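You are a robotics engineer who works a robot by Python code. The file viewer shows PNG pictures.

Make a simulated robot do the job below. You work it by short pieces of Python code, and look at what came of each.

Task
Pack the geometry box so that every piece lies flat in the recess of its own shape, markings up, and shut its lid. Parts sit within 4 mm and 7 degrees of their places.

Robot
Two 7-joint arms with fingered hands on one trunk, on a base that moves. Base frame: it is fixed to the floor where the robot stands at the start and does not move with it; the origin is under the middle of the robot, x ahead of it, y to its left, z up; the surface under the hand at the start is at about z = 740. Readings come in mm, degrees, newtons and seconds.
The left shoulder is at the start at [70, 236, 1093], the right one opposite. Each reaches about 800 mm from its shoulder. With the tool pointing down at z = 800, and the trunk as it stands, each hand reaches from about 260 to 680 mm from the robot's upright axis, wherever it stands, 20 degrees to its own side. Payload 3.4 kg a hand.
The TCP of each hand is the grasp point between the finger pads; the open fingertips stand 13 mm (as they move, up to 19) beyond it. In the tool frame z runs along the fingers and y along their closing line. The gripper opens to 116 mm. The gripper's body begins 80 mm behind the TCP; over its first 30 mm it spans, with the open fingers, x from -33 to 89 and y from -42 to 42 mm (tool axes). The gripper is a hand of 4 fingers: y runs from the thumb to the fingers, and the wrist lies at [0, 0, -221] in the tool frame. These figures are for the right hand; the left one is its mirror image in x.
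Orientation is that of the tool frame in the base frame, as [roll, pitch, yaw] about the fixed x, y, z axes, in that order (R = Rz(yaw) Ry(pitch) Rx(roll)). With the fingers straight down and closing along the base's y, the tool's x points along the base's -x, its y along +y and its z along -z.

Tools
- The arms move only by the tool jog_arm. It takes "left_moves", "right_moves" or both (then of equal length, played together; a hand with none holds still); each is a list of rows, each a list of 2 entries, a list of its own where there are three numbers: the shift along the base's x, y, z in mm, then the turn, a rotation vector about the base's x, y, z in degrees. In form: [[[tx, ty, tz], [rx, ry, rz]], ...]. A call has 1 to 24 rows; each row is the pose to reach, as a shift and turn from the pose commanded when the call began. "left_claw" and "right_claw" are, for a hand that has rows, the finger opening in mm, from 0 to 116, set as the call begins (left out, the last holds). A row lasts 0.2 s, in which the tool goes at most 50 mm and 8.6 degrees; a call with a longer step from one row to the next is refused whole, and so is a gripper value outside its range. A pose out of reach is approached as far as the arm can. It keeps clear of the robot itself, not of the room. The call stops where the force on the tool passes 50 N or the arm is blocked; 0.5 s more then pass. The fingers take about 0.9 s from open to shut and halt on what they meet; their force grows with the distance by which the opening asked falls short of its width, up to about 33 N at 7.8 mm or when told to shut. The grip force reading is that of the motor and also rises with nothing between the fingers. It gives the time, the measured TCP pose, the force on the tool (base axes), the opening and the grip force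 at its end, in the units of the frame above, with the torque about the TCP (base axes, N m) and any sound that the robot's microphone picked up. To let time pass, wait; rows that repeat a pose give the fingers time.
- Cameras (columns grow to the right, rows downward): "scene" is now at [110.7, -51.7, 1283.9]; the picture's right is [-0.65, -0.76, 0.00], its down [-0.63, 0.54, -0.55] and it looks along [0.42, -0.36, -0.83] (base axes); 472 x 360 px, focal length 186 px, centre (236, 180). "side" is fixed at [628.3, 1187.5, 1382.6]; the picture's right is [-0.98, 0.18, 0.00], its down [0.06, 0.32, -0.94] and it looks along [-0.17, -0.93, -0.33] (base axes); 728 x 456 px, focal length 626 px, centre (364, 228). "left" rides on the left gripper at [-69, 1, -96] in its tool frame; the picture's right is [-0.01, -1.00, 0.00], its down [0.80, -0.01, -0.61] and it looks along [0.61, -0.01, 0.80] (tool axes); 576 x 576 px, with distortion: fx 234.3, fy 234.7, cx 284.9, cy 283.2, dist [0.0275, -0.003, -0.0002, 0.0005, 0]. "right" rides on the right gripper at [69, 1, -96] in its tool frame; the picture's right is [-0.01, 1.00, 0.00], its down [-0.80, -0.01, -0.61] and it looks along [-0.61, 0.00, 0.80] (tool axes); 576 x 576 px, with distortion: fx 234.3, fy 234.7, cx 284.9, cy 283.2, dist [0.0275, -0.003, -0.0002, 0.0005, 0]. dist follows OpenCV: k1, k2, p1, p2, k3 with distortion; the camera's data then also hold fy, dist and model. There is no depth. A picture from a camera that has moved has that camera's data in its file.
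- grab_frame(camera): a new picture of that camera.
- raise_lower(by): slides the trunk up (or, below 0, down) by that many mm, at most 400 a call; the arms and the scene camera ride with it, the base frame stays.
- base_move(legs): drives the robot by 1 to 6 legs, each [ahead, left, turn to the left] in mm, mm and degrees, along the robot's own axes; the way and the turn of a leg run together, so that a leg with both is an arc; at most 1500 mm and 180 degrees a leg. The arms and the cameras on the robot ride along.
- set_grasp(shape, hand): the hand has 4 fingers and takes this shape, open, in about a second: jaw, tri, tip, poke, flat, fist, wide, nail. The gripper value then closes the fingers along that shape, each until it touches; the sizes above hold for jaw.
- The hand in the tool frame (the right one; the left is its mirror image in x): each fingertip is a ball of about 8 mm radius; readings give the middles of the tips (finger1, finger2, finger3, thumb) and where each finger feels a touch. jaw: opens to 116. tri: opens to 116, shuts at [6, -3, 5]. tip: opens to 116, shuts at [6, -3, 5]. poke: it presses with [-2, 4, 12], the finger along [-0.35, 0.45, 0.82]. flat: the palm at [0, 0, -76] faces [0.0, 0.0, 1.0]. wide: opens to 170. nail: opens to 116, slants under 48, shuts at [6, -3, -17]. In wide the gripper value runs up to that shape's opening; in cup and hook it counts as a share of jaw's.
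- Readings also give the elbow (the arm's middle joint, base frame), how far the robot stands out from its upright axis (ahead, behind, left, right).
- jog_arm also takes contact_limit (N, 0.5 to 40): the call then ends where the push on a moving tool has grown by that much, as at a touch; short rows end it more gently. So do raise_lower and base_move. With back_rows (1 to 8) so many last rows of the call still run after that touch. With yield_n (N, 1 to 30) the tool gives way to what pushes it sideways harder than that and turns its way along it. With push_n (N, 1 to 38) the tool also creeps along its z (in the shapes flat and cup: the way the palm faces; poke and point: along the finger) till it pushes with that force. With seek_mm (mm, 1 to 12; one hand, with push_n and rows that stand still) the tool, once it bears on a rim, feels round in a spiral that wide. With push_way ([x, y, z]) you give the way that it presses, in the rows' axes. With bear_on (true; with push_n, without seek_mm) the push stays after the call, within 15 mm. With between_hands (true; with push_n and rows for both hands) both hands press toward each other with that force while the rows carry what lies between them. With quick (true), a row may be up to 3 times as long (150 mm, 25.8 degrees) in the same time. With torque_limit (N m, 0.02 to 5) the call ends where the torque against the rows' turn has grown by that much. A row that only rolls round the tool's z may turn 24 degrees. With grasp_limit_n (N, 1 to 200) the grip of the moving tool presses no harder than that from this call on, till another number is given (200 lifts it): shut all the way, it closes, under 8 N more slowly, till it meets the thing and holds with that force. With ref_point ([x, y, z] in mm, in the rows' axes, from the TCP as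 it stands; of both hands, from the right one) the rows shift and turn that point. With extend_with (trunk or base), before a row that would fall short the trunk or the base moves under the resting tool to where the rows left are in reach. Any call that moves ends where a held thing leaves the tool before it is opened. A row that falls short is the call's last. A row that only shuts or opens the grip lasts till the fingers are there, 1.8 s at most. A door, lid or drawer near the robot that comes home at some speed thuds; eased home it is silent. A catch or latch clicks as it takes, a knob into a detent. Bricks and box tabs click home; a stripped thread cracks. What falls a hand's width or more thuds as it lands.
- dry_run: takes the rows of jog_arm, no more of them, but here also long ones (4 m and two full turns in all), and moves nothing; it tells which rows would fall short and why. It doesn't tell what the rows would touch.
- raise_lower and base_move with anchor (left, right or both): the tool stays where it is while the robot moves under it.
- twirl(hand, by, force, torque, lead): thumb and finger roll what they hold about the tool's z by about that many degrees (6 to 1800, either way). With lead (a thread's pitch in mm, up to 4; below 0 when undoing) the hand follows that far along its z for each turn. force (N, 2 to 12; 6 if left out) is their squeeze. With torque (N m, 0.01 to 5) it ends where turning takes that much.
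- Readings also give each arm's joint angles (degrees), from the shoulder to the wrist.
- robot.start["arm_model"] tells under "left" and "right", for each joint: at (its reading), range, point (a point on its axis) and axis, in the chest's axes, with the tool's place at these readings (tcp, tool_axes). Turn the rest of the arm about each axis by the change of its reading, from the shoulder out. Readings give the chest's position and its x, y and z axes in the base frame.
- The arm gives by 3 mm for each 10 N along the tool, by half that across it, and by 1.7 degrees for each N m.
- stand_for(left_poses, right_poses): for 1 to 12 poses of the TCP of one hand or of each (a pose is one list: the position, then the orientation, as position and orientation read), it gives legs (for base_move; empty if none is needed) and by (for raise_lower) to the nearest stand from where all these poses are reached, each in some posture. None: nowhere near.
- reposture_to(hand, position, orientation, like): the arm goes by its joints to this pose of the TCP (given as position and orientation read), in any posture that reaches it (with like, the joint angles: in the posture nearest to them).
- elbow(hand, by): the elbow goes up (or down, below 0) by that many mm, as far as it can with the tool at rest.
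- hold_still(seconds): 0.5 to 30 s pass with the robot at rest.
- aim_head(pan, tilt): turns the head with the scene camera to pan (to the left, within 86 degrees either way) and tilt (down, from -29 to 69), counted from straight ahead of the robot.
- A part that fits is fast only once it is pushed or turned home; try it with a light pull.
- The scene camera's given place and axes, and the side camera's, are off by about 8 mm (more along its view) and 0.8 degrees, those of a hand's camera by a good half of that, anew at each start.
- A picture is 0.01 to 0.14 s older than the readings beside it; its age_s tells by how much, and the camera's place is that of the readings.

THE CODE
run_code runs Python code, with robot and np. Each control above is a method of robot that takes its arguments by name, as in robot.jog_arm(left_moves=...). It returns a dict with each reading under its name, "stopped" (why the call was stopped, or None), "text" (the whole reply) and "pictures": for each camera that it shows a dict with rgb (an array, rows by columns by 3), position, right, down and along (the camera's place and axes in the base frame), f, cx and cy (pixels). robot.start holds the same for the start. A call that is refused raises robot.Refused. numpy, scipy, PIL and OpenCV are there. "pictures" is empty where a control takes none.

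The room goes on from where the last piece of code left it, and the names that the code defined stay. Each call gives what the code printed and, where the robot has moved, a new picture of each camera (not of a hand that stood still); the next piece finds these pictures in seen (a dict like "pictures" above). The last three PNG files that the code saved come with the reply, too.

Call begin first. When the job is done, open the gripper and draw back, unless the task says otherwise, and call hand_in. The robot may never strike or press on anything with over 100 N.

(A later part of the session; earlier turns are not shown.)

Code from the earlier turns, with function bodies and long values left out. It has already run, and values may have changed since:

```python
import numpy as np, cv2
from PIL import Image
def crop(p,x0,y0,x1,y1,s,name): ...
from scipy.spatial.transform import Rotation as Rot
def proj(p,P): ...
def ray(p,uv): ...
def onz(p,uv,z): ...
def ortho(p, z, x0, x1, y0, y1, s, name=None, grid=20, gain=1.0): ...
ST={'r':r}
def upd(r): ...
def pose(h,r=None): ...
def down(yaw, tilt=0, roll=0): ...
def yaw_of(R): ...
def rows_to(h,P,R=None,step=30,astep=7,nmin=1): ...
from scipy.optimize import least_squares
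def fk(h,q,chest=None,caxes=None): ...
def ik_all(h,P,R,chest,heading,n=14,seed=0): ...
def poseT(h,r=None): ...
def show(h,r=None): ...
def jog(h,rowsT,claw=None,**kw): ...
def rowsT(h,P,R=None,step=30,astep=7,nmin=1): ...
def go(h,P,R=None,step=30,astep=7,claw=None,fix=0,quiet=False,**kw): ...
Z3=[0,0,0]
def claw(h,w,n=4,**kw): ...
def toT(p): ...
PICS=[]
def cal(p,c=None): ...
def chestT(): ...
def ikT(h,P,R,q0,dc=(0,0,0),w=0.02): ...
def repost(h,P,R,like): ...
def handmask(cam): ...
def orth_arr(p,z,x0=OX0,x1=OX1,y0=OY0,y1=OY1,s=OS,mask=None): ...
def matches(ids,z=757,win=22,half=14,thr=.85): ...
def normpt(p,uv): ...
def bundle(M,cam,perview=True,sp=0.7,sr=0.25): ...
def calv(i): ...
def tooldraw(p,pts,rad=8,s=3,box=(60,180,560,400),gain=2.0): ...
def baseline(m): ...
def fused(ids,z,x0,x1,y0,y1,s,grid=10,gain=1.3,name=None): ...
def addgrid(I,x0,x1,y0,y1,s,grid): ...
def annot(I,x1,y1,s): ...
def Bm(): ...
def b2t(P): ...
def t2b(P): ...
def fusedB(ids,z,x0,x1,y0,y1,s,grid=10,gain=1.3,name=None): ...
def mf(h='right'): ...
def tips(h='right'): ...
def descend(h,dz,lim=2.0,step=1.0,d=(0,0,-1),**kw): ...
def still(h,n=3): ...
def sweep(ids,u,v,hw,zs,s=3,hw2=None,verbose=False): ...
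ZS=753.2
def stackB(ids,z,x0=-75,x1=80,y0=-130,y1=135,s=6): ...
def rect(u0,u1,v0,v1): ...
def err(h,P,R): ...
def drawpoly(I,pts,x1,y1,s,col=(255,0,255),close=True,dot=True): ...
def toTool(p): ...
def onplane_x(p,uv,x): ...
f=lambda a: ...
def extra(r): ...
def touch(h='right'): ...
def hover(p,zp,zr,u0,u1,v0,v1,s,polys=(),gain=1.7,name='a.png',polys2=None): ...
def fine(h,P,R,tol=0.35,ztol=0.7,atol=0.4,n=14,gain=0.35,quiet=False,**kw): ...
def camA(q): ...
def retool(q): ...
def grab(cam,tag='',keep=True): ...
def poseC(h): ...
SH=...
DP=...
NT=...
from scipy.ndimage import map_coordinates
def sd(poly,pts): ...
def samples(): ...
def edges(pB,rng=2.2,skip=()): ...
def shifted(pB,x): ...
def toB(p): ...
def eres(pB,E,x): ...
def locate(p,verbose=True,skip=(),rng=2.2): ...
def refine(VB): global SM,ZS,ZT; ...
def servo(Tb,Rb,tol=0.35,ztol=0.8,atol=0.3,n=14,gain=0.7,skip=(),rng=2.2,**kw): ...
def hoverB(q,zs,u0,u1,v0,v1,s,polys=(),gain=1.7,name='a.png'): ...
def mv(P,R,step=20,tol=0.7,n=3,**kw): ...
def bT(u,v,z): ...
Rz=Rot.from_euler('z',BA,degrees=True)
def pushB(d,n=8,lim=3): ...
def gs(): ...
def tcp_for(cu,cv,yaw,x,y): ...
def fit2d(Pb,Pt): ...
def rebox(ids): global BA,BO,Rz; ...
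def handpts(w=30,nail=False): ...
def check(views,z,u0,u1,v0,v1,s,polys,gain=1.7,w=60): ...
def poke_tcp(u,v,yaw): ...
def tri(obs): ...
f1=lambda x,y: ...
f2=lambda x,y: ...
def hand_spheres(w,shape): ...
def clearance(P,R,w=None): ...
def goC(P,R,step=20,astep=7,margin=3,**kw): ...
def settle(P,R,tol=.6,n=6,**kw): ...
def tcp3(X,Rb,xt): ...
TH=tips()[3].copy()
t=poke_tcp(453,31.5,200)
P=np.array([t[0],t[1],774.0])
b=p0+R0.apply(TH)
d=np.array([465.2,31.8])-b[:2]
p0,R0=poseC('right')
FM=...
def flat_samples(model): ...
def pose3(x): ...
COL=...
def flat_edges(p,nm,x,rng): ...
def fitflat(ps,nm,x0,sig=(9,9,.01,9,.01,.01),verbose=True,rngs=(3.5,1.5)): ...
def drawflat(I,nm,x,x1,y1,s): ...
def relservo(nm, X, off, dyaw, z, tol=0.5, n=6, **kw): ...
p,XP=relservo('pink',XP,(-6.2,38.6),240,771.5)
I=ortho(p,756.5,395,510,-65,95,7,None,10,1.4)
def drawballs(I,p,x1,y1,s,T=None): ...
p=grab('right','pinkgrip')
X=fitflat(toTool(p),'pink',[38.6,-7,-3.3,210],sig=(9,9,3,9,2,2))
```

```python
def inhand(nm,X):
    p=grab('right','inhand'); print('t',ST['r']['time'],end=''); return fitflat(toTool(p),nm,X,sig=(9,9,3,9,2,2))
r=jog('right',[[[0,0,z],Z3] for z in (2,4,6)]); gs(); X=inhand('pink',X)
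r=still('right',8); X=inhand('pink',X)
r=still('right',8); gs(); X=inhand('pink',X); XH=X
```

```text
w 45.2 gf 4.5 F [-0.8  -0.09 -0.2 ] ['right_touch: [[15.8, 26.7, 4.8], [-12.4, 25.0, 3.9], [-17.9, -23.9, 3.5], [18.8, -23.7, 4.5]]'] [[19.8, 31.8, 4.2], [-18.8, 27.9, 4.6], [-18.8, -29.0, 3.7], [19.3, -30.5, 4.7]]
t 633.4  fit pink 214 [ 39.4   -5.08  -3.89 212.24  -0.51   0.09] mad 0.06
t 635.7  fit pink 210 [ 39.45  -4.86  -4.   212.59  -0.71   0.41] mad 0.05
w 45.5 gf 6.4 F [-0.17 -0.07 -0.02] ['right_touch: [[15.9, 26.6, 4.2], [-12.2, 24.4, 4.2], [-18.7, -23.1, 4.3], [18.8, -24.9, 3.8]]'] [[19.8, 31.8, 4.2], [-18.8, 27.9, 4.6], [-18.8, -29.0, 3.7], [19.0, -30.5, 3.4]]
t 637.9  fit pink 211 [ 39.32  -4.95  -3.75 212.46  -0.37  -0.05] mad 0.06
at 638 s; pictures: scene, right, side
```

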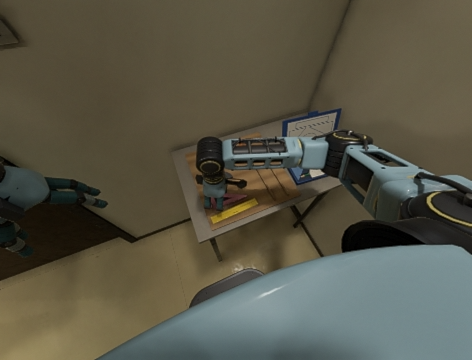

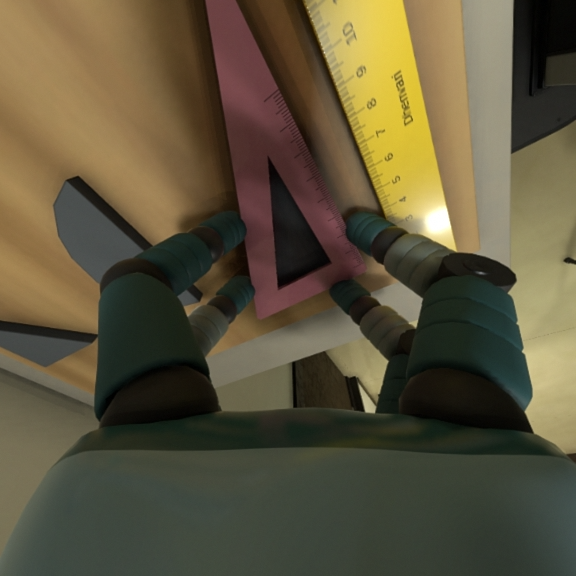

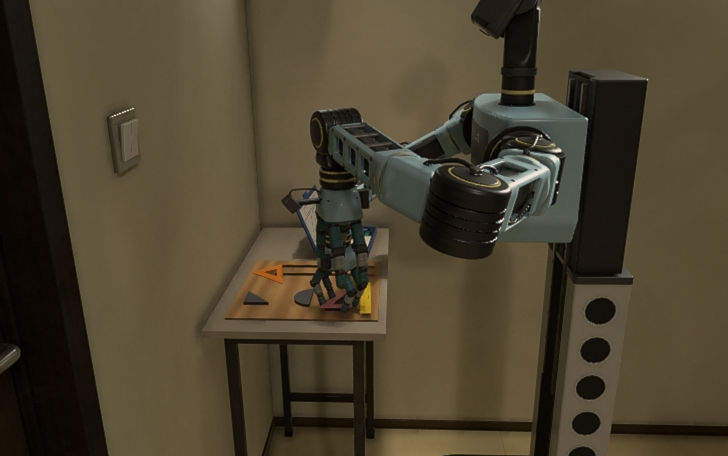

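```python
def target(XH,au,av,ayaw,z):
    yw=ayaw-(XH[3]-90); return np.r_[tcp_for(au,av,yw,XH[1],XH[0]),z],down(yw)
Tb,Rb=target(XH,31.9,-106.0,180.2,774.3); print(Tb,yaw_of(Rb),clearance(b2t(Tb),Rz*Rb,56))
jog('right',[[[0,0,z],Z3] for z in (10,25,40)])
mv((460,-60,820),down(150),n=0,step=25)
mv((440,-200,820),down(60),n=0,step=25)
mv(b2t(Tb+[0,0,35]),Rz*Rb,n=0,step=25)
XH=inhand('pink',XH); Tb,Rb=target(XH,31.9,-106.0,180.2,774.3)
mv(b2t(Tb+[0,0,1.5]),Rz*Rb,n=0,step=8); gs()
q=servo(Tb,Rb,tol=.3,ztol=.9,atol=.25,n=12,gain=.55); gs()
XH=inhand('pink',XH)
hoverB(q,[q['tcp'][2]+XH[2]],-50,42,-115,25,9,[SH['pink']],gain=1.7)
```

```text
[  1.28943392 -80.8286124  774.3       ] 57.73783546223904 (np.float64(22.575065747132353), np.float64(20.873349078747367), np.float64(215.8302025725651))
at [459.2 -61.7 819.6] yaw 150.1 F [-0.19 -0.05 -0.6 ] w 45.4 q [ 47  48 -60 117  64 -99   0] ev -309 ['right_touch: [[14.7, 25.7, 4.2], [-13.6, 25.3, 3.7], [-17.7, -23.0, 4.3], [19.4, -24.0, 4.2]]']
at [ 440.6 -198.2  821.4] yaw 60.1 F [-0.27 -0.17 -0.1 ] w 45.4 q [ 29  74 -42 122  72 -87  72] ev -378 ['right_touch: [[14.8, 26.1, 4.2], [-12.6, 25.6, 3.7], [-17.7, -23.0, 4.3], [18.7, -23.6, 3.7]]']
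at [ 453.2 -455.   809.8] yaw 52.7 F [-0.29 -0.07  0.5 ] w 45.4 q [ 24  87 -40  82  89 -74  31] ev -394 ['right_touch: [[16.4, 25.5, 4.4], [-12.7, 25.4, 4.5], [-17.7, -22.8, 3.8], [18.9, -23.4, 3.4]]']
t 649.1  fit pink 83 [ 39.46  -4.58  -5.62 212.81  -1.27   1.51] mad 0.05
at [ 456.3 -453.4  775.1] yaw 51.5 F [-0.41  0.    0.5 ] w 45.4 q [ 23  82 -40  78  87 -72  31] ev -390 ['right_touch: [[16.3, 26.3, 3.8], [-13.1, 25.2, 3.9], [-18.1, -23.0, 3.3], [18.6, -24.2, 3.7]]']
w 45.4 gf 5.7 F [-0.41  0.    0.5 ] ['right_touch: [[16.3, 26.3, 3.8], [-13.1, 25.2, 3.9], [-18.1, -23.0, 3.3], [18.6, -24.2, 3.7]]'] [[19.8, 31.8, 4.2], [-18.8, 27.9, 4.6], [-18.8, -29.0, 3.7], [19.3, -29.3, 4.4]]
  servo 2 [[-1.6, -0.4, -0.1, 0.7], [-0.0, -0.3, -0.1, 0.2]] shift [-0.87 -0.7  -0.23 -0.13]
w 45.4 gf 5.6 F [ 0.03 -0.38 -0.3 ] ['right_touch: [[16.3, 25.9, 3.6], [-13.1, 25.3, 4.2], [-17.9, -23.9, 4.0], [17.7, -24.4, 4.5]]'] [[19.8, 31.8, 4.2], [-18.8, 27.9, 4.6], [-18.8, -29.0, 3.7], [19.3, -29.3, 4.4]]
t 651.4  fit pink 103 [ 39.43  -4.63  -7.11 212.76  -1.63   3.49] mad 0.07
at 651 s; pictures: scene, right, side, a.png
```

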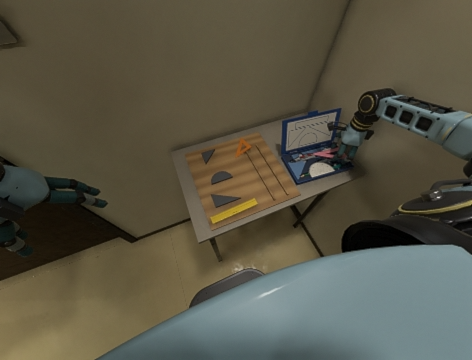

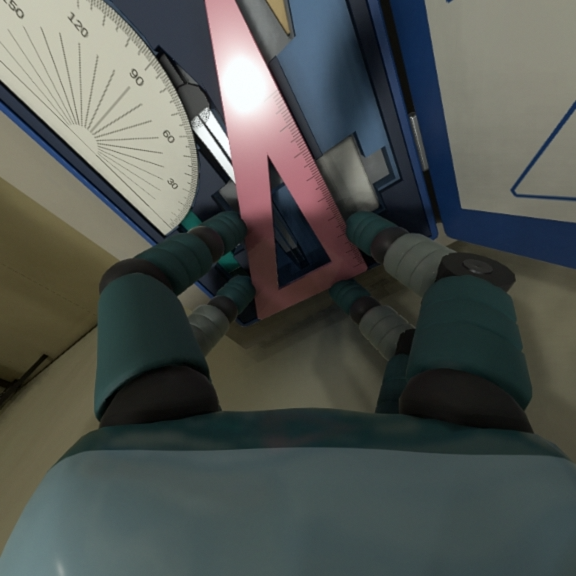

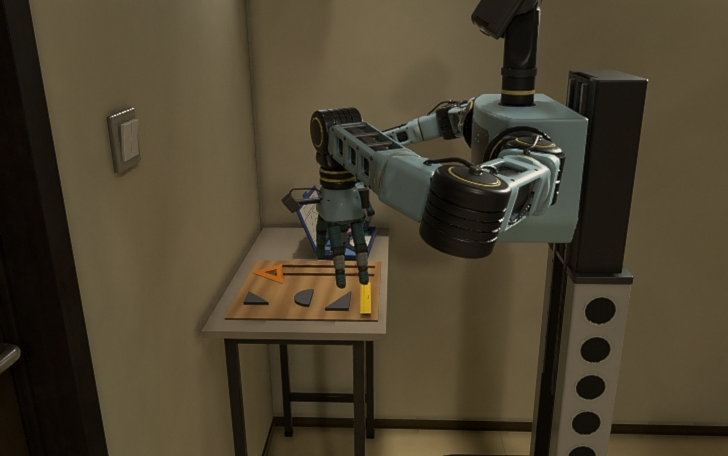

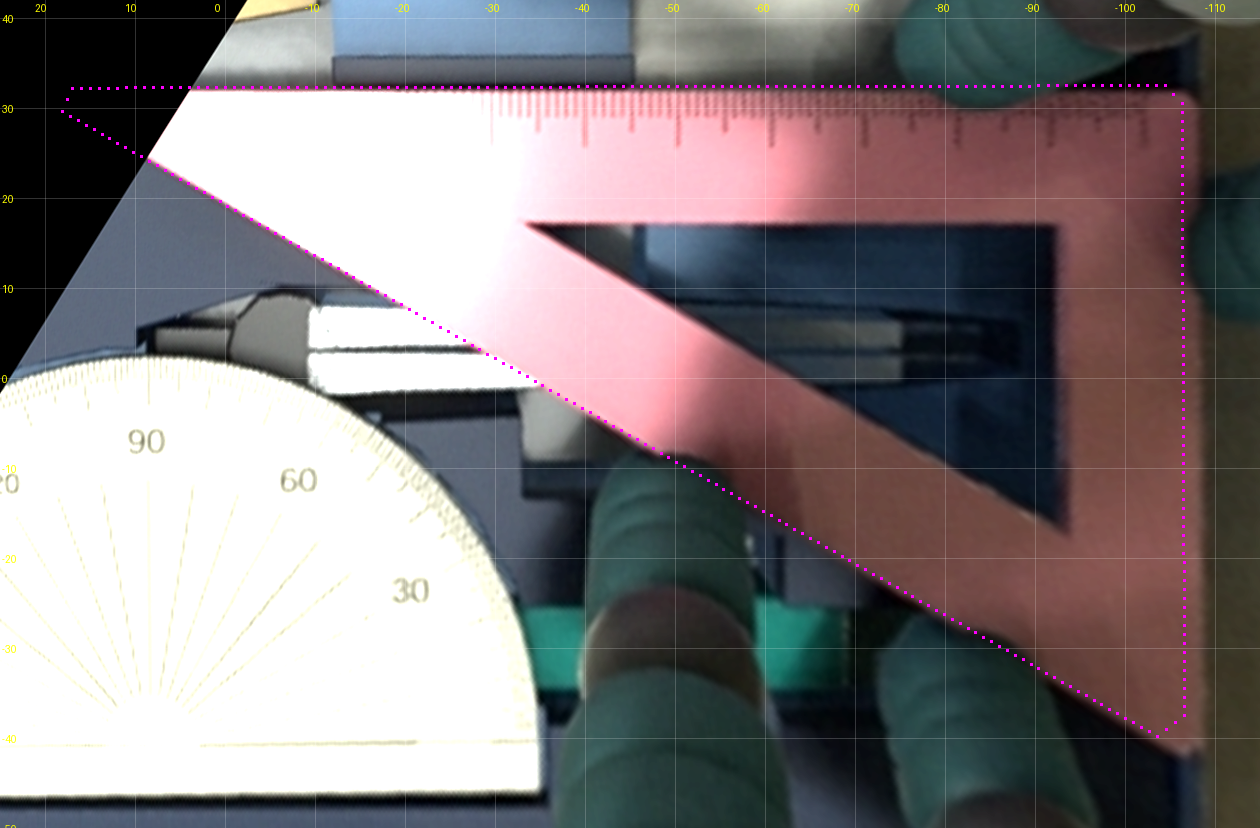

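```python
COL['pink']=lambda c:c[0]>c[1]*1.1 and c[2]>c[1]*.8 and c[0]>c[2]
XH=fitflat(toTool(cal(PICS[-1])),'pink',[39.4,-4.9,-3.8,212.5],sig=(9,9,1.5,9,1,1))
qq=locate(cal(PICS[-1])); 
XB=fitflat(qq,'pink',[31.9,-106,qq['tcp'][2]+XH[2],180.2],sig=(9,9,1,9,1,1))
hoverB(qq,[XB[2]],-50,42,-115,25,9,[SH['pink']],gain=1.5)
```

```text
fit pink 192 [ 39.56  -4.67  -4.39 212.8   -0.99   0.37] mad 0.07
  locate n 69 shift [-0.86 -0.71 -0.28 -0.12] mad 0.08
  fit pink 194 [  31.91 -105.87  769.76  180.04   -0.26    0.87] mad 0.06
at 651 s; pictures: a.png
```

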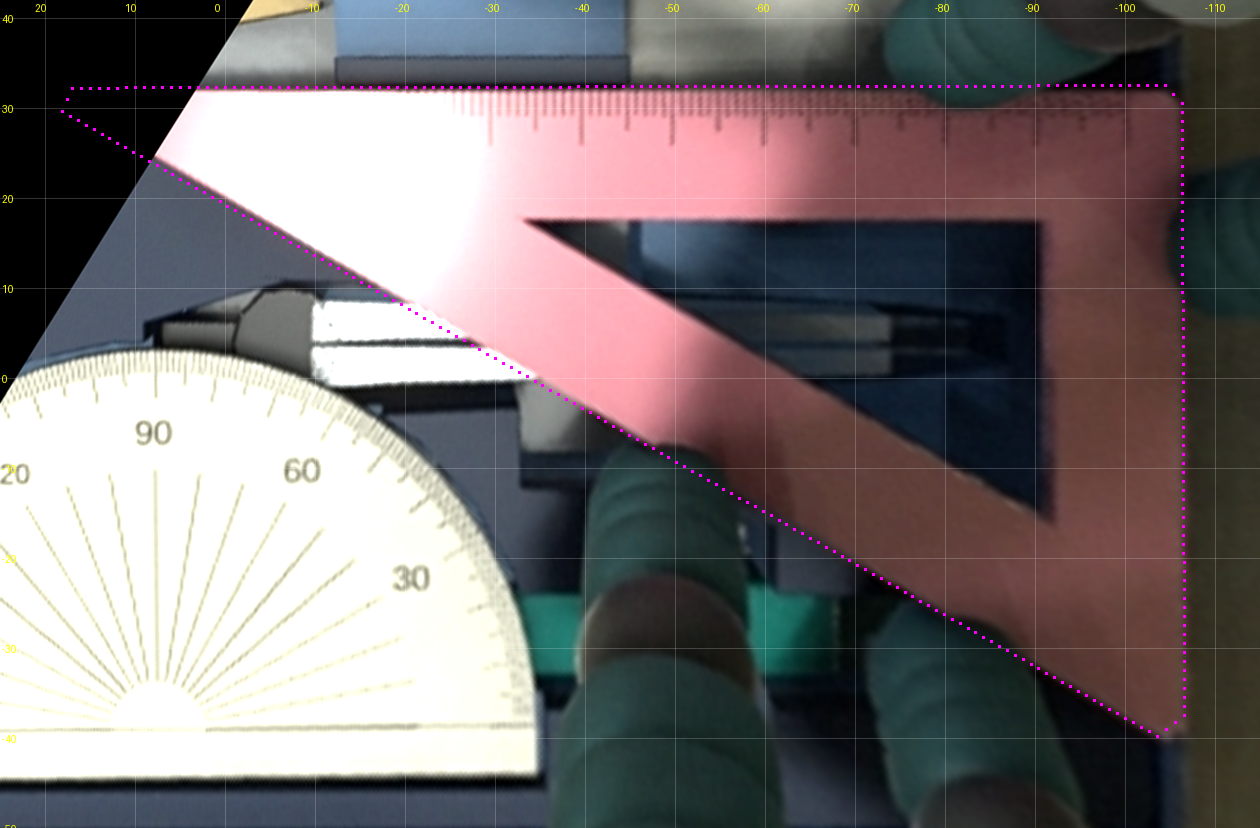

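```python
hoverB(qq,[ZS+1],-60,70,-120,40,8,list(SH.values())+list(DP.values())+NT,gain=1.8)
```

```text
at 651 s; pictures: a.png
```

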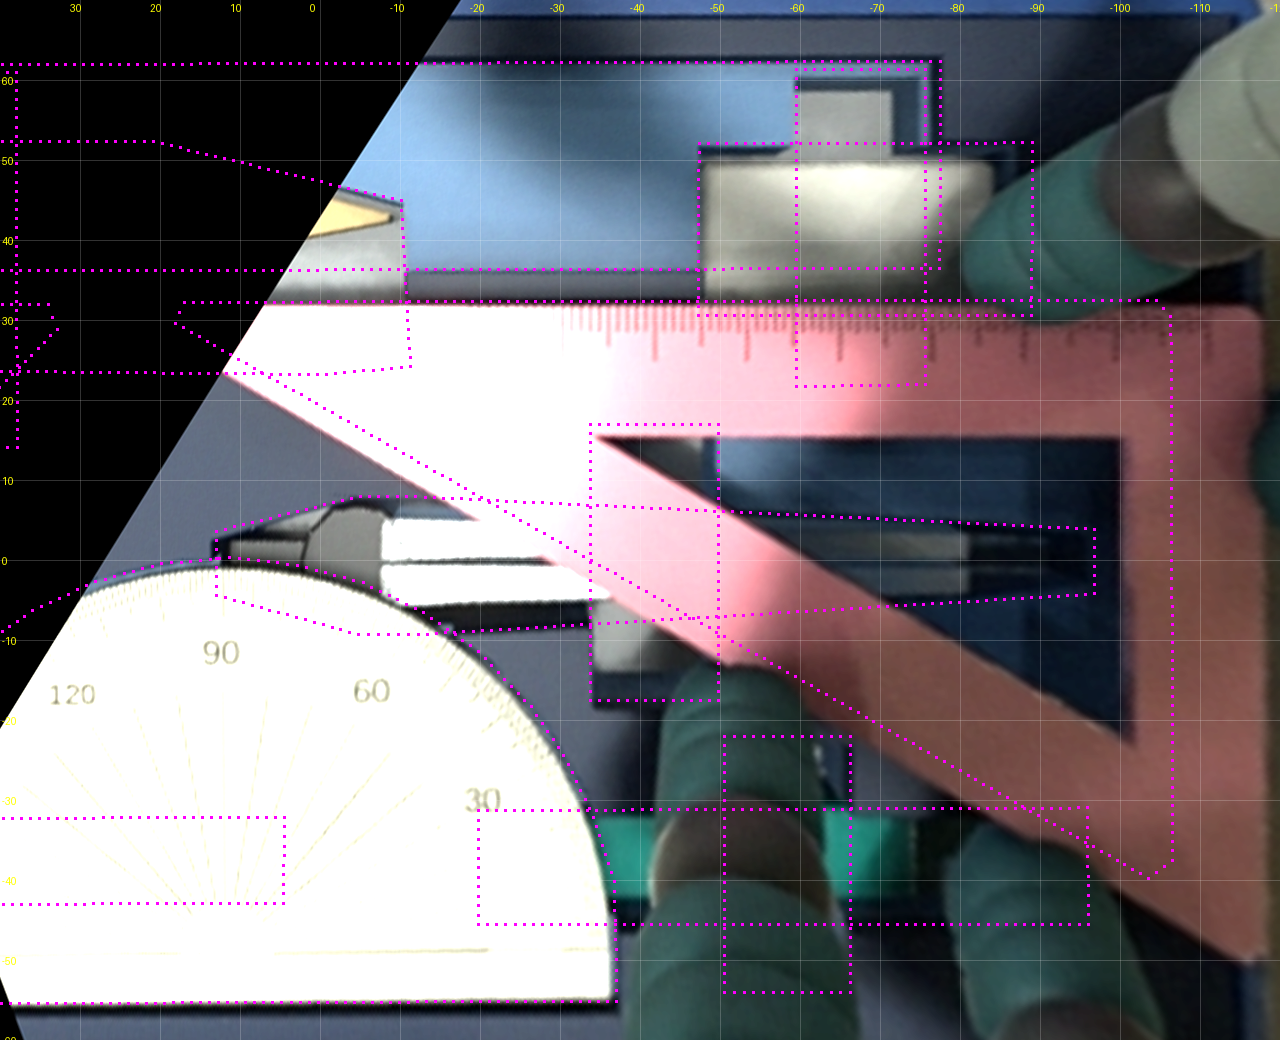

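```python
r=claw('right',54,4); gs()
r=jog('right',[[[0,0,z],Z3] for z in (8,20,35)],None)
n0=len(PICS)
check([((-5,-75,825),90),((0,-45,830),170)],756.5,-50,42,-115,25,6.5,[SH['pink']],w=80,gain=1.4)
Q=[locate(cal(x),False) for x in PICS[n0:] if x['tag']=='after']
fitflat(Q,'pink',[31.9,-106,756.5,180.1],sig=(9,9,3,9,3,3));
```

```text
w 53.8 gf 0.2 F [-0.04  0.01 -0.12] [] [[19.0, 34.3, 5.0], [-19.0, 34.4, 4.6], [-18.5, -33.9, 4.0], [19.1, -35.1, 4.6]]
at [ 449.7 -446.2  824.1] yaw 84.8 F [ 0.12 -0.07  0.1 ] w 78.0 q [ 23  90 -39  86  91 -74   1] ev -394 []
  locate n 155 shift [-0.42  1.13 -1.31 -0.12] mad 0.08
at [ 456.9 -417.5  830.6] yaw 164.9 F [-0.26  0.25  0.  ] w 78.0 q [ 23  89 -37  91  89 -76 -73] ev -398 []
  locate n 303 shift [-0.63  1.51 -1.37 -0.11] mad 0.08
  fit pink 589 [  32.59 -104.99  753.2   179.95    0.78    1.22] mad 0.22
at 659 s; pictures: scene, right, side, a.png
```

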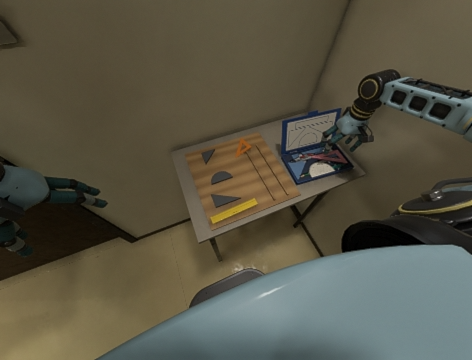

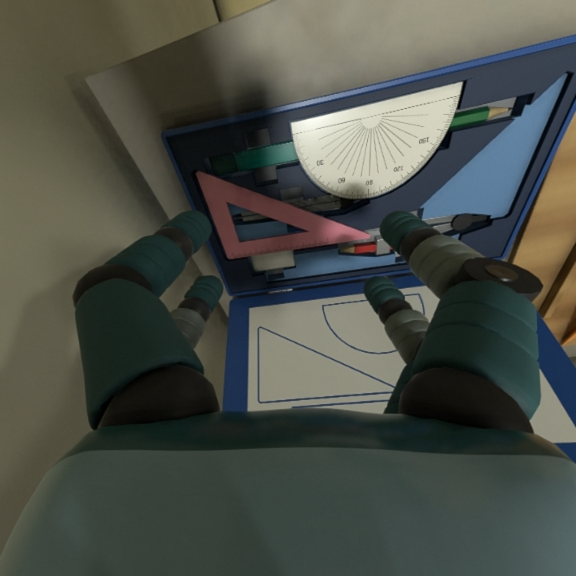

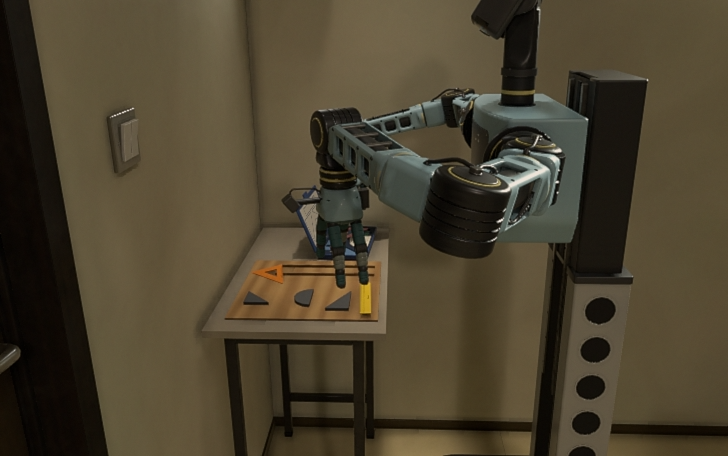

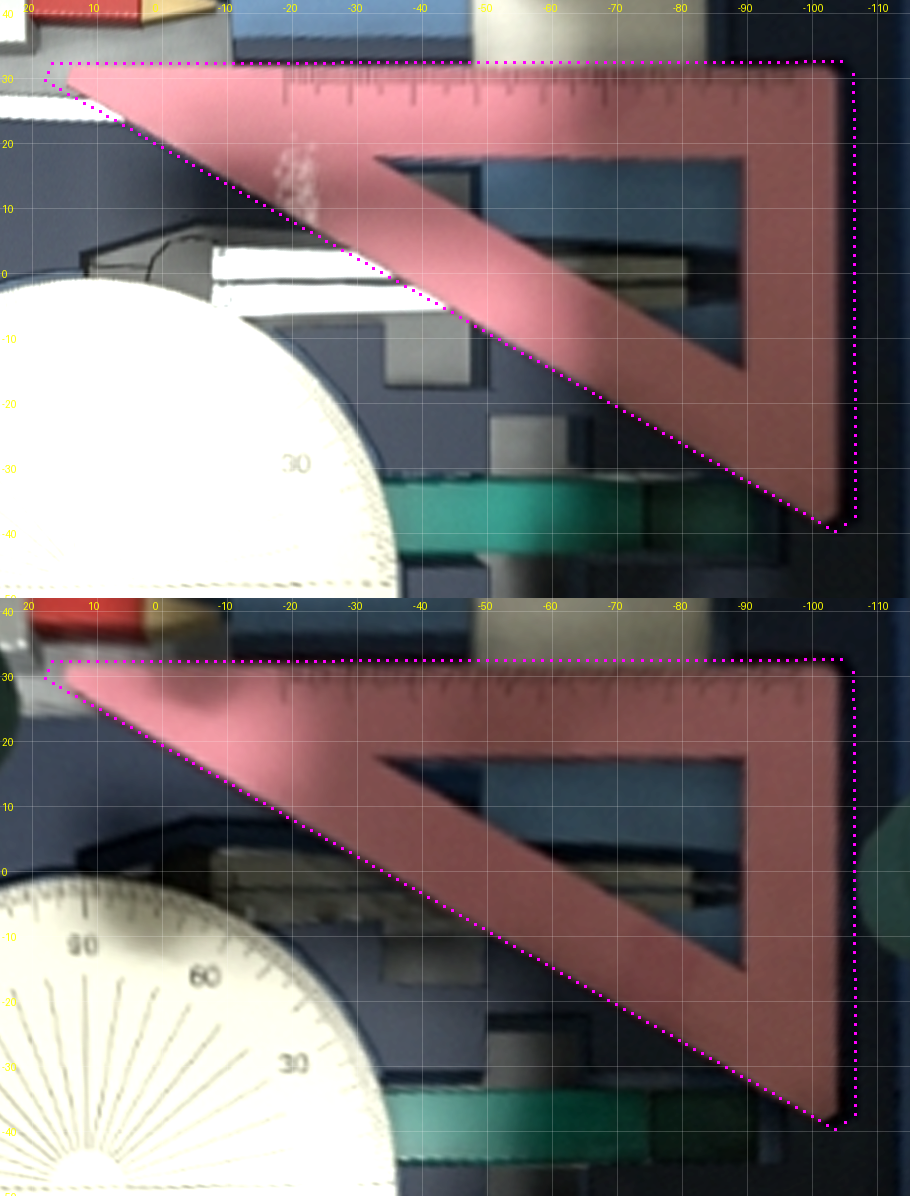

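```python
def corners(p):
    im=p['rgb'].astype(float); m=((im[...,0]>im[...,1]*1.55)&(im[...,2]<im[...,1]*.45)&(im[...,0]>60)).astype(np.uint8)
    cs,_=cv2.findContours(m,cv2.RETR_EXTERNAL,cv2.CHAIN_APPROX_NONE); c=max(cs,key=cv2.contourArea)
    _,t=cv2.minEnclosingTriangle(c.astype(np.float32)); t=t.reshape(3,2); X=onz(p,t,752); o=[X[:,1].argmax(),X[:,0].argmax()]; o.append(3-sum(o)); return t[o]
OV=[cal(PICS[i]) for i in (199,201,37,38,44)]
Cs=[corners(p) for p in OV]; V3=[]
for k in range(3):
    X,e=tri([(p,c[k]) for p,c in zip(OV,Cs)]); V3.append(X); print(X.round(1),e)
A_,B_,C_=V3; print(np.linalg.norm(A_-C_),np.linalg.norm(B_-C_),np.linalg.norm(A_-B_))
ex=(B_-C_)/np.linalg.norm(B_-C_); ez=np.cross(B_-C_,A_-C_); ez/=np.linalg.norm(ez); print(ez,np.degrees(np.arccos(ez[2])))
Rm=Rot.from_matrix(np.stack([ex,np.cross(ez,ex),ez],1))
ax=np.cross([0,0,1],ez); rv=ax/np.linalg.norm(ax)*np.degrees(np.arccos(ez[2])); yw=(Rot.from_rotvec(rv,degrees=True).inv()*Rm).as_euler('xyz',degrees=True)[2]
XO=np.r_[C_,yw,rv[:2]]; print(XO)
def toPiece(p,x):
    o,R=pose3(x); q=dict(p); q['position']=R.inv().apply(p['position']-o)
    for k in ['right','down','along']: q[k]=R.inv().apply(p[k])
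    return q
out=[np.array(ortho(toPiece(cal(PICS[i]),XO),0,-10,90,-10,90,7,None,10,1.4)) for i in (200,38)]
Image.fromarray(np.hstack(out)).save('a.png')
```

```text
[605.1 -84.2 745.8] [1.6, 0.4, 0.8, 0.5, 1.3]
[ 700.3 -152.7  746.8] [1.0, 0.7, 0.4, 0.5, 1.1]
[ 619.9 -164.7  764.4] [1.4, 0.4, 1.2, 0.6, 0.5]
83.88597176457907 83.1599716756577 117.27640713130609
[0.17089872 0.25161874 0.95261831] 17.708134609408027
[ 619.90798275 -164.68098307  764.41382449    9.86675115  -14.64879237    9.94941774]
at 659 s; pictures: a.png
```

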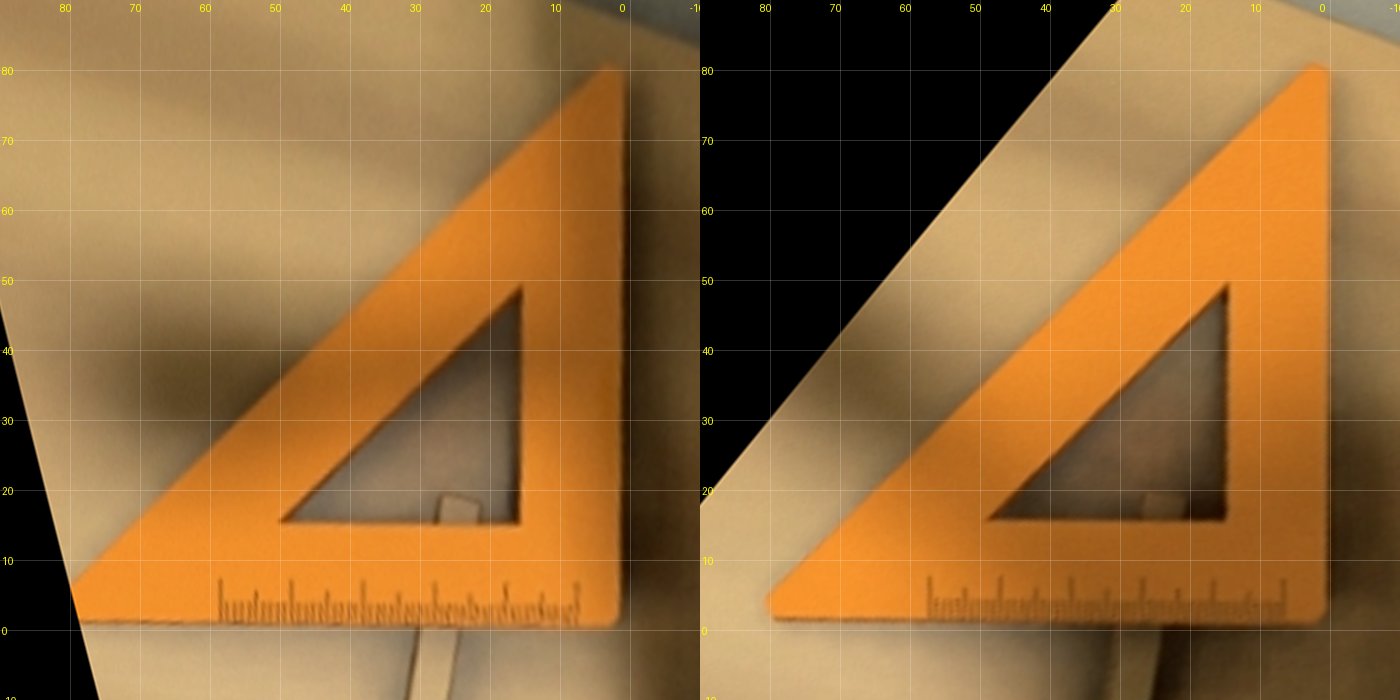

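```python
FM['orange']=[np.array([[0,2],[2,0],[78.5,0],[80,3],[3,80],[0,78.5]]),np.array([[14.5,14.5],[48.5,14.5],[14.5,48.5]])]
XO=fitflat([cal(PICS[i]) for i in (199,200,201,37,38,44)],'orange',XO,sig=(9,)*6)
mv((450,-230,860),down(150),n=0,step=30)
mv((560,-120,860),down(146),n=0,step=30)
r=upd(robot.set_grasp(shape='nail',hand='right')); claw('right',41,5,grasp_limit_n=9); gs()
def orange_pose(X,up,less=1.2,sy=0):
    o,R=pose3(X); s=np.sqrt(.5)
    Rp=Rot.from_matrix(np.stack([[-s,s,0],[s,s,0],[0,0,-1]],1))*Rot.from_euler('x',0)
    Rt=R*Rp
    # hypotenuse-side nail line (tool y=+22.85,z=-7.8) stays fixed while the tilt is lessened
    Rt2=Rt*Rot.from_euler('x',-less,degrees=True)
    if Rt2.as_matrix()[2,2]>Rt.as_matrix()[2,2]: Rt2=Rt*Rot.from_euler('x',less,degrees=True)
    H=o+R.apply([(58.7+2.5+sy)*s,(58.7+2.5+sy)*s,-2.5])
    return H-Rt2.apply([0,22.85,-7.8+up]),Rt2
P,R=orange_pose(XO,30); print(P,R.as_matrix()[:,2],yaw_of(R),clearance(*orange_pose(XO,0),41))
mv(P,R,n=0); p1=grab('right','or')
P,R=orange_pose(XO,14); mv(P,R,n=1,step=6); p2=grab('right','or')
for pp in (p1,p2): fitflat(pp,'orange',XO,sig=(9,9,1,9,1,1))
I=ortho(toPiece(p2,XO),0,-25,90,-25,90,7,None,10,1.4); drawflat(I,'orange',np.zeros(6),90,90,7)
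o,Ro=pose3(XO); P0,R0=orange_pose(XO,0); th=np.linspace(0,2*np.pi,13)
for t in tips():
    c=Ro.inv().apply(P0+R0.apply(t)-o); print(c.round(1)); drawpoly(I,c[:2]+8*np.c_[np.cos(th),np.sin(th)],90,90,7,(255,0,0))
I.save('a.png')
```

```text
fit orange 1269 [ 620.37 -164.39  764.45    9.57  -13.05   10.17] mad 0.35
at [ 449.4 -228.7  859.9] yaw 150.0 F [-0.34  0.12  0.1 ] w 78.0 q [ 32  79 -39 120  79 -90 -23] ev -386 []
at [ 560.8 -120.5  859. ] yaw 146.0 F [ 0.63 -0.05 -0.1 ] w 78.0 q [  52   42  -48   95   63 -104  -17] ev -288 []
w 40.9 gf 0.0 F [-0.13 -0.08 -0.02] [] [[19.1, 27.0, -15.9], [-19.0, 27.2, -14.9], [-18.6, -26.6, -16.0], [18.6, -27.0, -14.2]]
[ 644.73554075 -130.43656977  772.08972053] [-0.16344744 -0.20825389 -0.96432114] 144.47011968239843 (np.float64(79.61698669866574), np.float64(335.7028419538217), np.float64(19.04599784410675))
at [ 646. -130.  774.] yaw 144.5 F [ 0.66  0.26 -0.3 ] w 40.9 q [ 67  11 -61  30  50 -95 -38] ev -147 []
at [ 641.5 -132.5  757.4] yaw 144.5 F [-0.22  0.08 -0.18] w 40.9 q [ 65  12 -61  31  49 -93 -37] ev -148 []
  fit orange 218 [ 620.67 -164.48  764.66    9.23  -13.3    10.4 ] mad 0.10
  fit orange 214 [ 620.7  -163.3   764.3     9.2   -12.94   10.49] mad 0.08
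[32.6 59.6  5.7]
[59.7 32.8  4.7]
[21.3 -5.   4.7]
[-5.2 21.1  2.9]
at 672 s; pictures: scene, right, side, a.png
```

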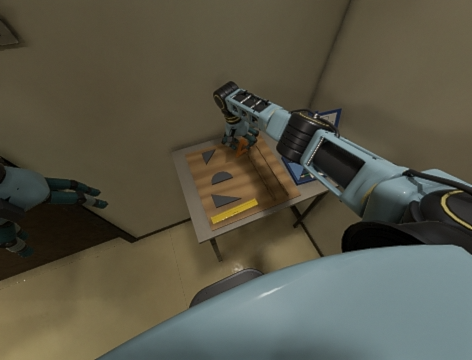

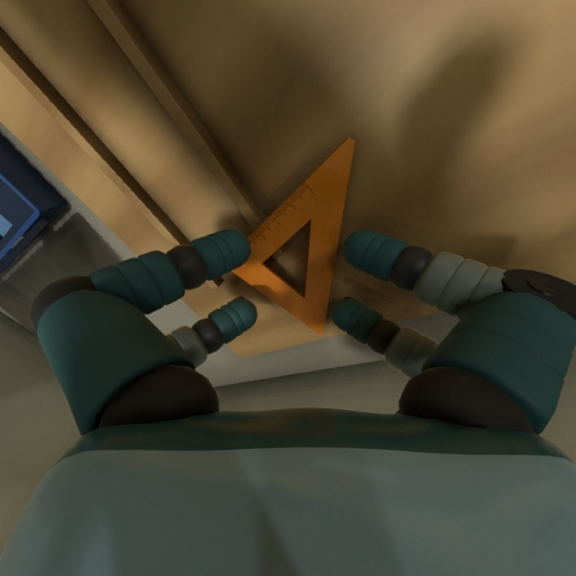

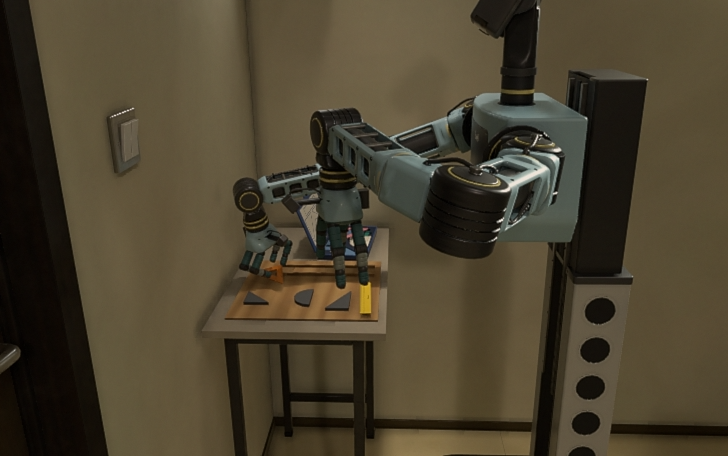

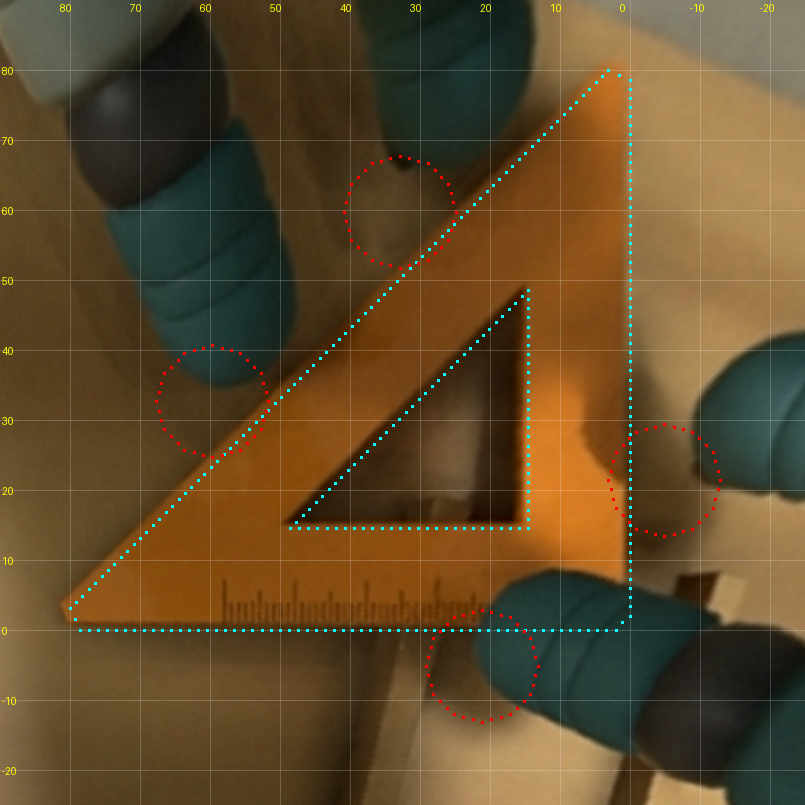

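```python
import inspect
print(FM['orange']); print(SH); print(XO)
p=grab('right','or0')
X=fitflat(p,'orange',XO,sig=(3,3,1,3,2,2))
Image.fromarray(p['rgb']).resize((1152,1152),Image.BICUBIC).save('b.png')
print(tips())
```

```text
[array([[ 0. ,  2. ],
       [ 2. ,  0. ],
       [78.5,  0. ],
       [80. ,  3. ],
       [ 3. , 80. ],
       [ 0. , 78.5]]), array([[14.5, 14.5],
       [48.5, 14.5],
       [14.5, 48.5]])]
{'ruler': array([[ 36.44058893, -77.49997146],
       [ 36.03719987,  84.80579899],
       [ 61.76167332,  84.83009373],
       [ 62.31575167, -77.5002788 ]]), 'orange': array([[ 31.83477302, 112.49993037],
       [ 30.00002201, 114.53724538],
       [-48.49989595, 114.27456211],
       [-50.02886643, 110.97077015],
       [ 28.83476077,  32.83471225],
       [ 31.89011238,  33.9999381 ]]), 'pink': array([[  32.47632573, -104.50012149],
       [  30.49955224, -106.3652659 ],
       [ -37.5002883 , -106.62040065],
       [ -39.77940272, -103.55808474],
       [  29.57883239,   18.03886467],
       [  32.21078668,   16.9997844 ]]), 'prot': array([[-55.14685137, -37.044367  ],
       [-48.70039889, -37.00824975],
       [-40.22596893, -36.75861835],
       [-32.17585801, -34.20181061],
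       [-24.39838197, -30.46986949],
       [-18.37497664, -26.43744798],
       [-11.42871005, -19.80690765],
       [ -6.61188004, -12.97785076],
       [ -2.84300011,  -5.39058299],
       [ -0.64138165,   2.82596893],
       [  0.31818738,  11.31903203],
       [ -0.47932755,  19.76942121],
       [ -2.70298165,  28.02035486],
       [ -6.36025595,  35.930949  ],
       [-11.61131574,  43.52641348],
       [-16.52589415,  48.46245253],
       [-24.15549242,  53.76902271],
       [-32.00941701,  57.15699989],
       [-40.22596893,  59.35861835],
       [-48.7       ,  60.1       ],
       [-55.54601459,  60.09989372]])}
[ 620.37160689 -164.39243137  764.45200624    9.57366095  -13.05425668   10.17293283]
  fit orange 214 [ 620.69 -163.28  764.34    9.21  -12.93   10.5 ] mad 0.08
[[ 19.1  27.  -15.9]
 [-19.   27.2 -14.9]
 [-18.6 -26.6 -16. ]
 [ 18.6 -27.  -14.2]]
at 672 s; pictures: b.png
```

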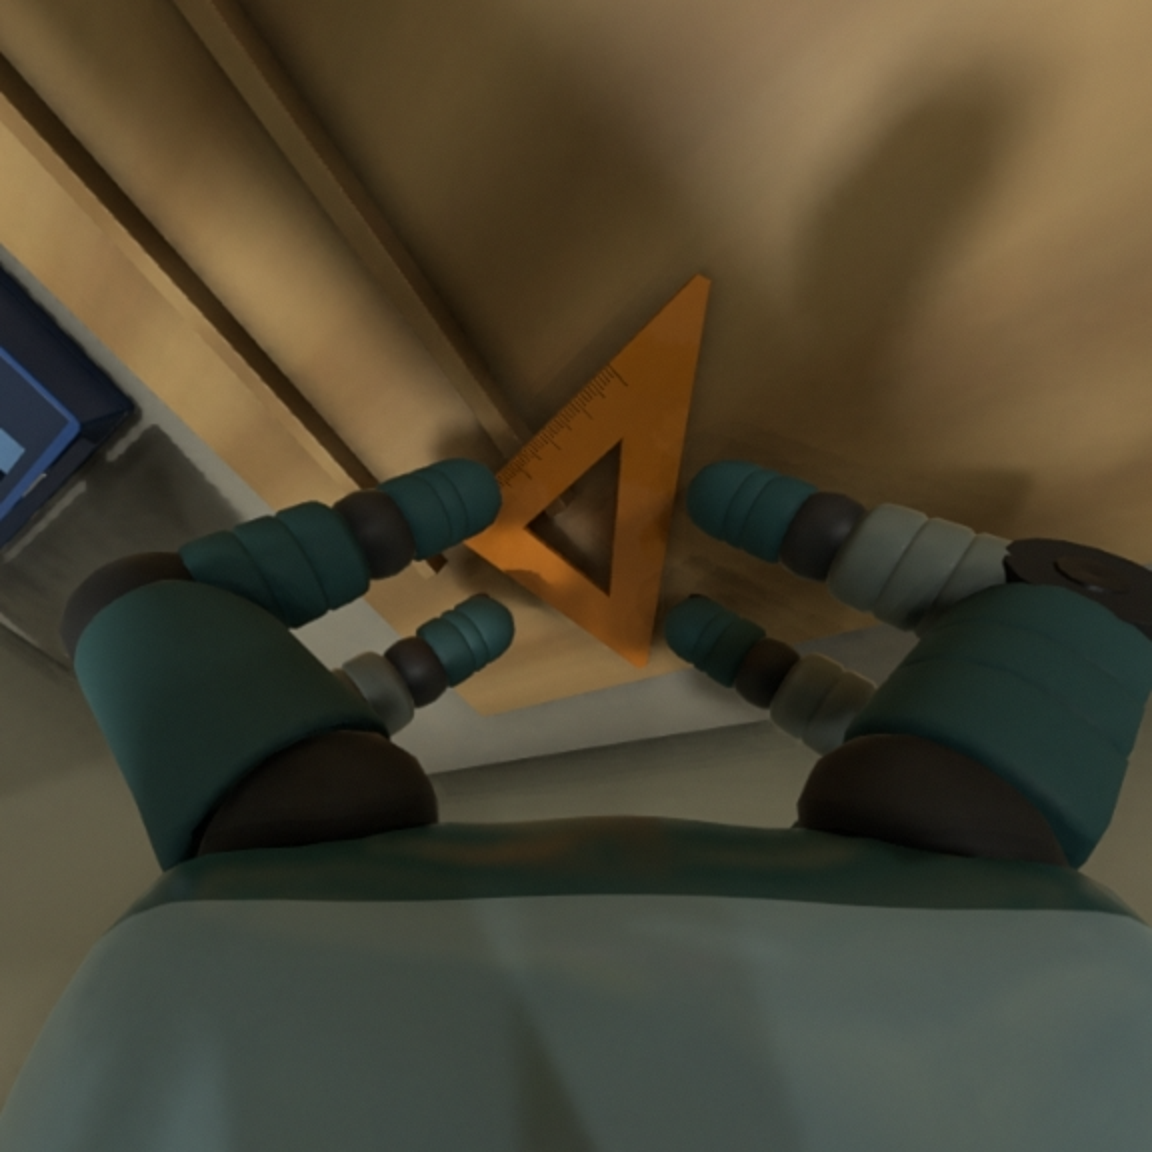

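```python
r=claw('right',46,5); print(tips(), r['right_gripper_width'])
p=grab('right','or1'); X=fitflat(p,'orange',XO,sig=(3,3,1,3,2,2))
def showpiece(p,X,P=None,R=None):
    o,Rp=pose3(X); s=np.sqrt(.5)
    P=p['tcp'] if P is None else P; R=p['R'] if R is None else R
    for t in tips():
        c=Rp.inv().apply(P+R.apply(t)-o)
        print('  ball piece-frame',c.round(1),'alt %.1f side %.1f'%((c[0]+c[1])*s,(c[0]-c[1])*s),'table z %.1f'%(P+R.apply(t))[2])
showpiece(p,X)
P,R=orange_pose(X,0,sy=0); print(P,yaw_of(R)); showpiece(p,X,P,R)
crop(p,180,180,420,380,5,'a.png') if False else Image.fromarray(np.clip(p['rgb'][180:380,170:420].astype(float)*1.8,0,255).astype(np.uint8)).resize((1250,1000),Image.BICUBIC).save('a.png')
```

```text
[[ 19.2  28.4 -14.6]
 [-18.8  27.7 -13.8]
 [-18.7 -28.  -14.2]
 [ 19.3 -27.5 -14.5]] 45.3
  fit orange 219 [ 620.68 -163.19  764.38    9.24  -12.86   10.38] mad 0.09
  ball piece-frame [31.8 60.7 18.9] alt 65.4 side -20.4 table z 764.2
  ball piece-frame [58.3 33.5 18.3] alt 64.9 side 17.6 table z 763.2
  ball piece-frame [19.1 -6.  17.5] alt 9.2 side 17.8 table z 778.3
  ball piece-frame [-7.6 21.  17.6] alt 9.5 side -20.2 table z 778.9
[ 640.26418886 -135.55559363  743.10134711] 144.1138191685646
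  ball piece-frame [33.5 60.7  4.4] alt 66.6 side -19.2 table z 750.0
  ball piece-frame [59.9 33.3  3.6] alt 65.9 side 18.8 table z 748.8
  ball piece-frame [20.5 -6.   2.8] alt 10.2 side 18.7 table z 763.9
  ball piece-frame [-6.1 21.2  3.1] alt 10.7 side -19.3 table z 764.6
at 673 s; pictures: scene, right, side, a.png
```

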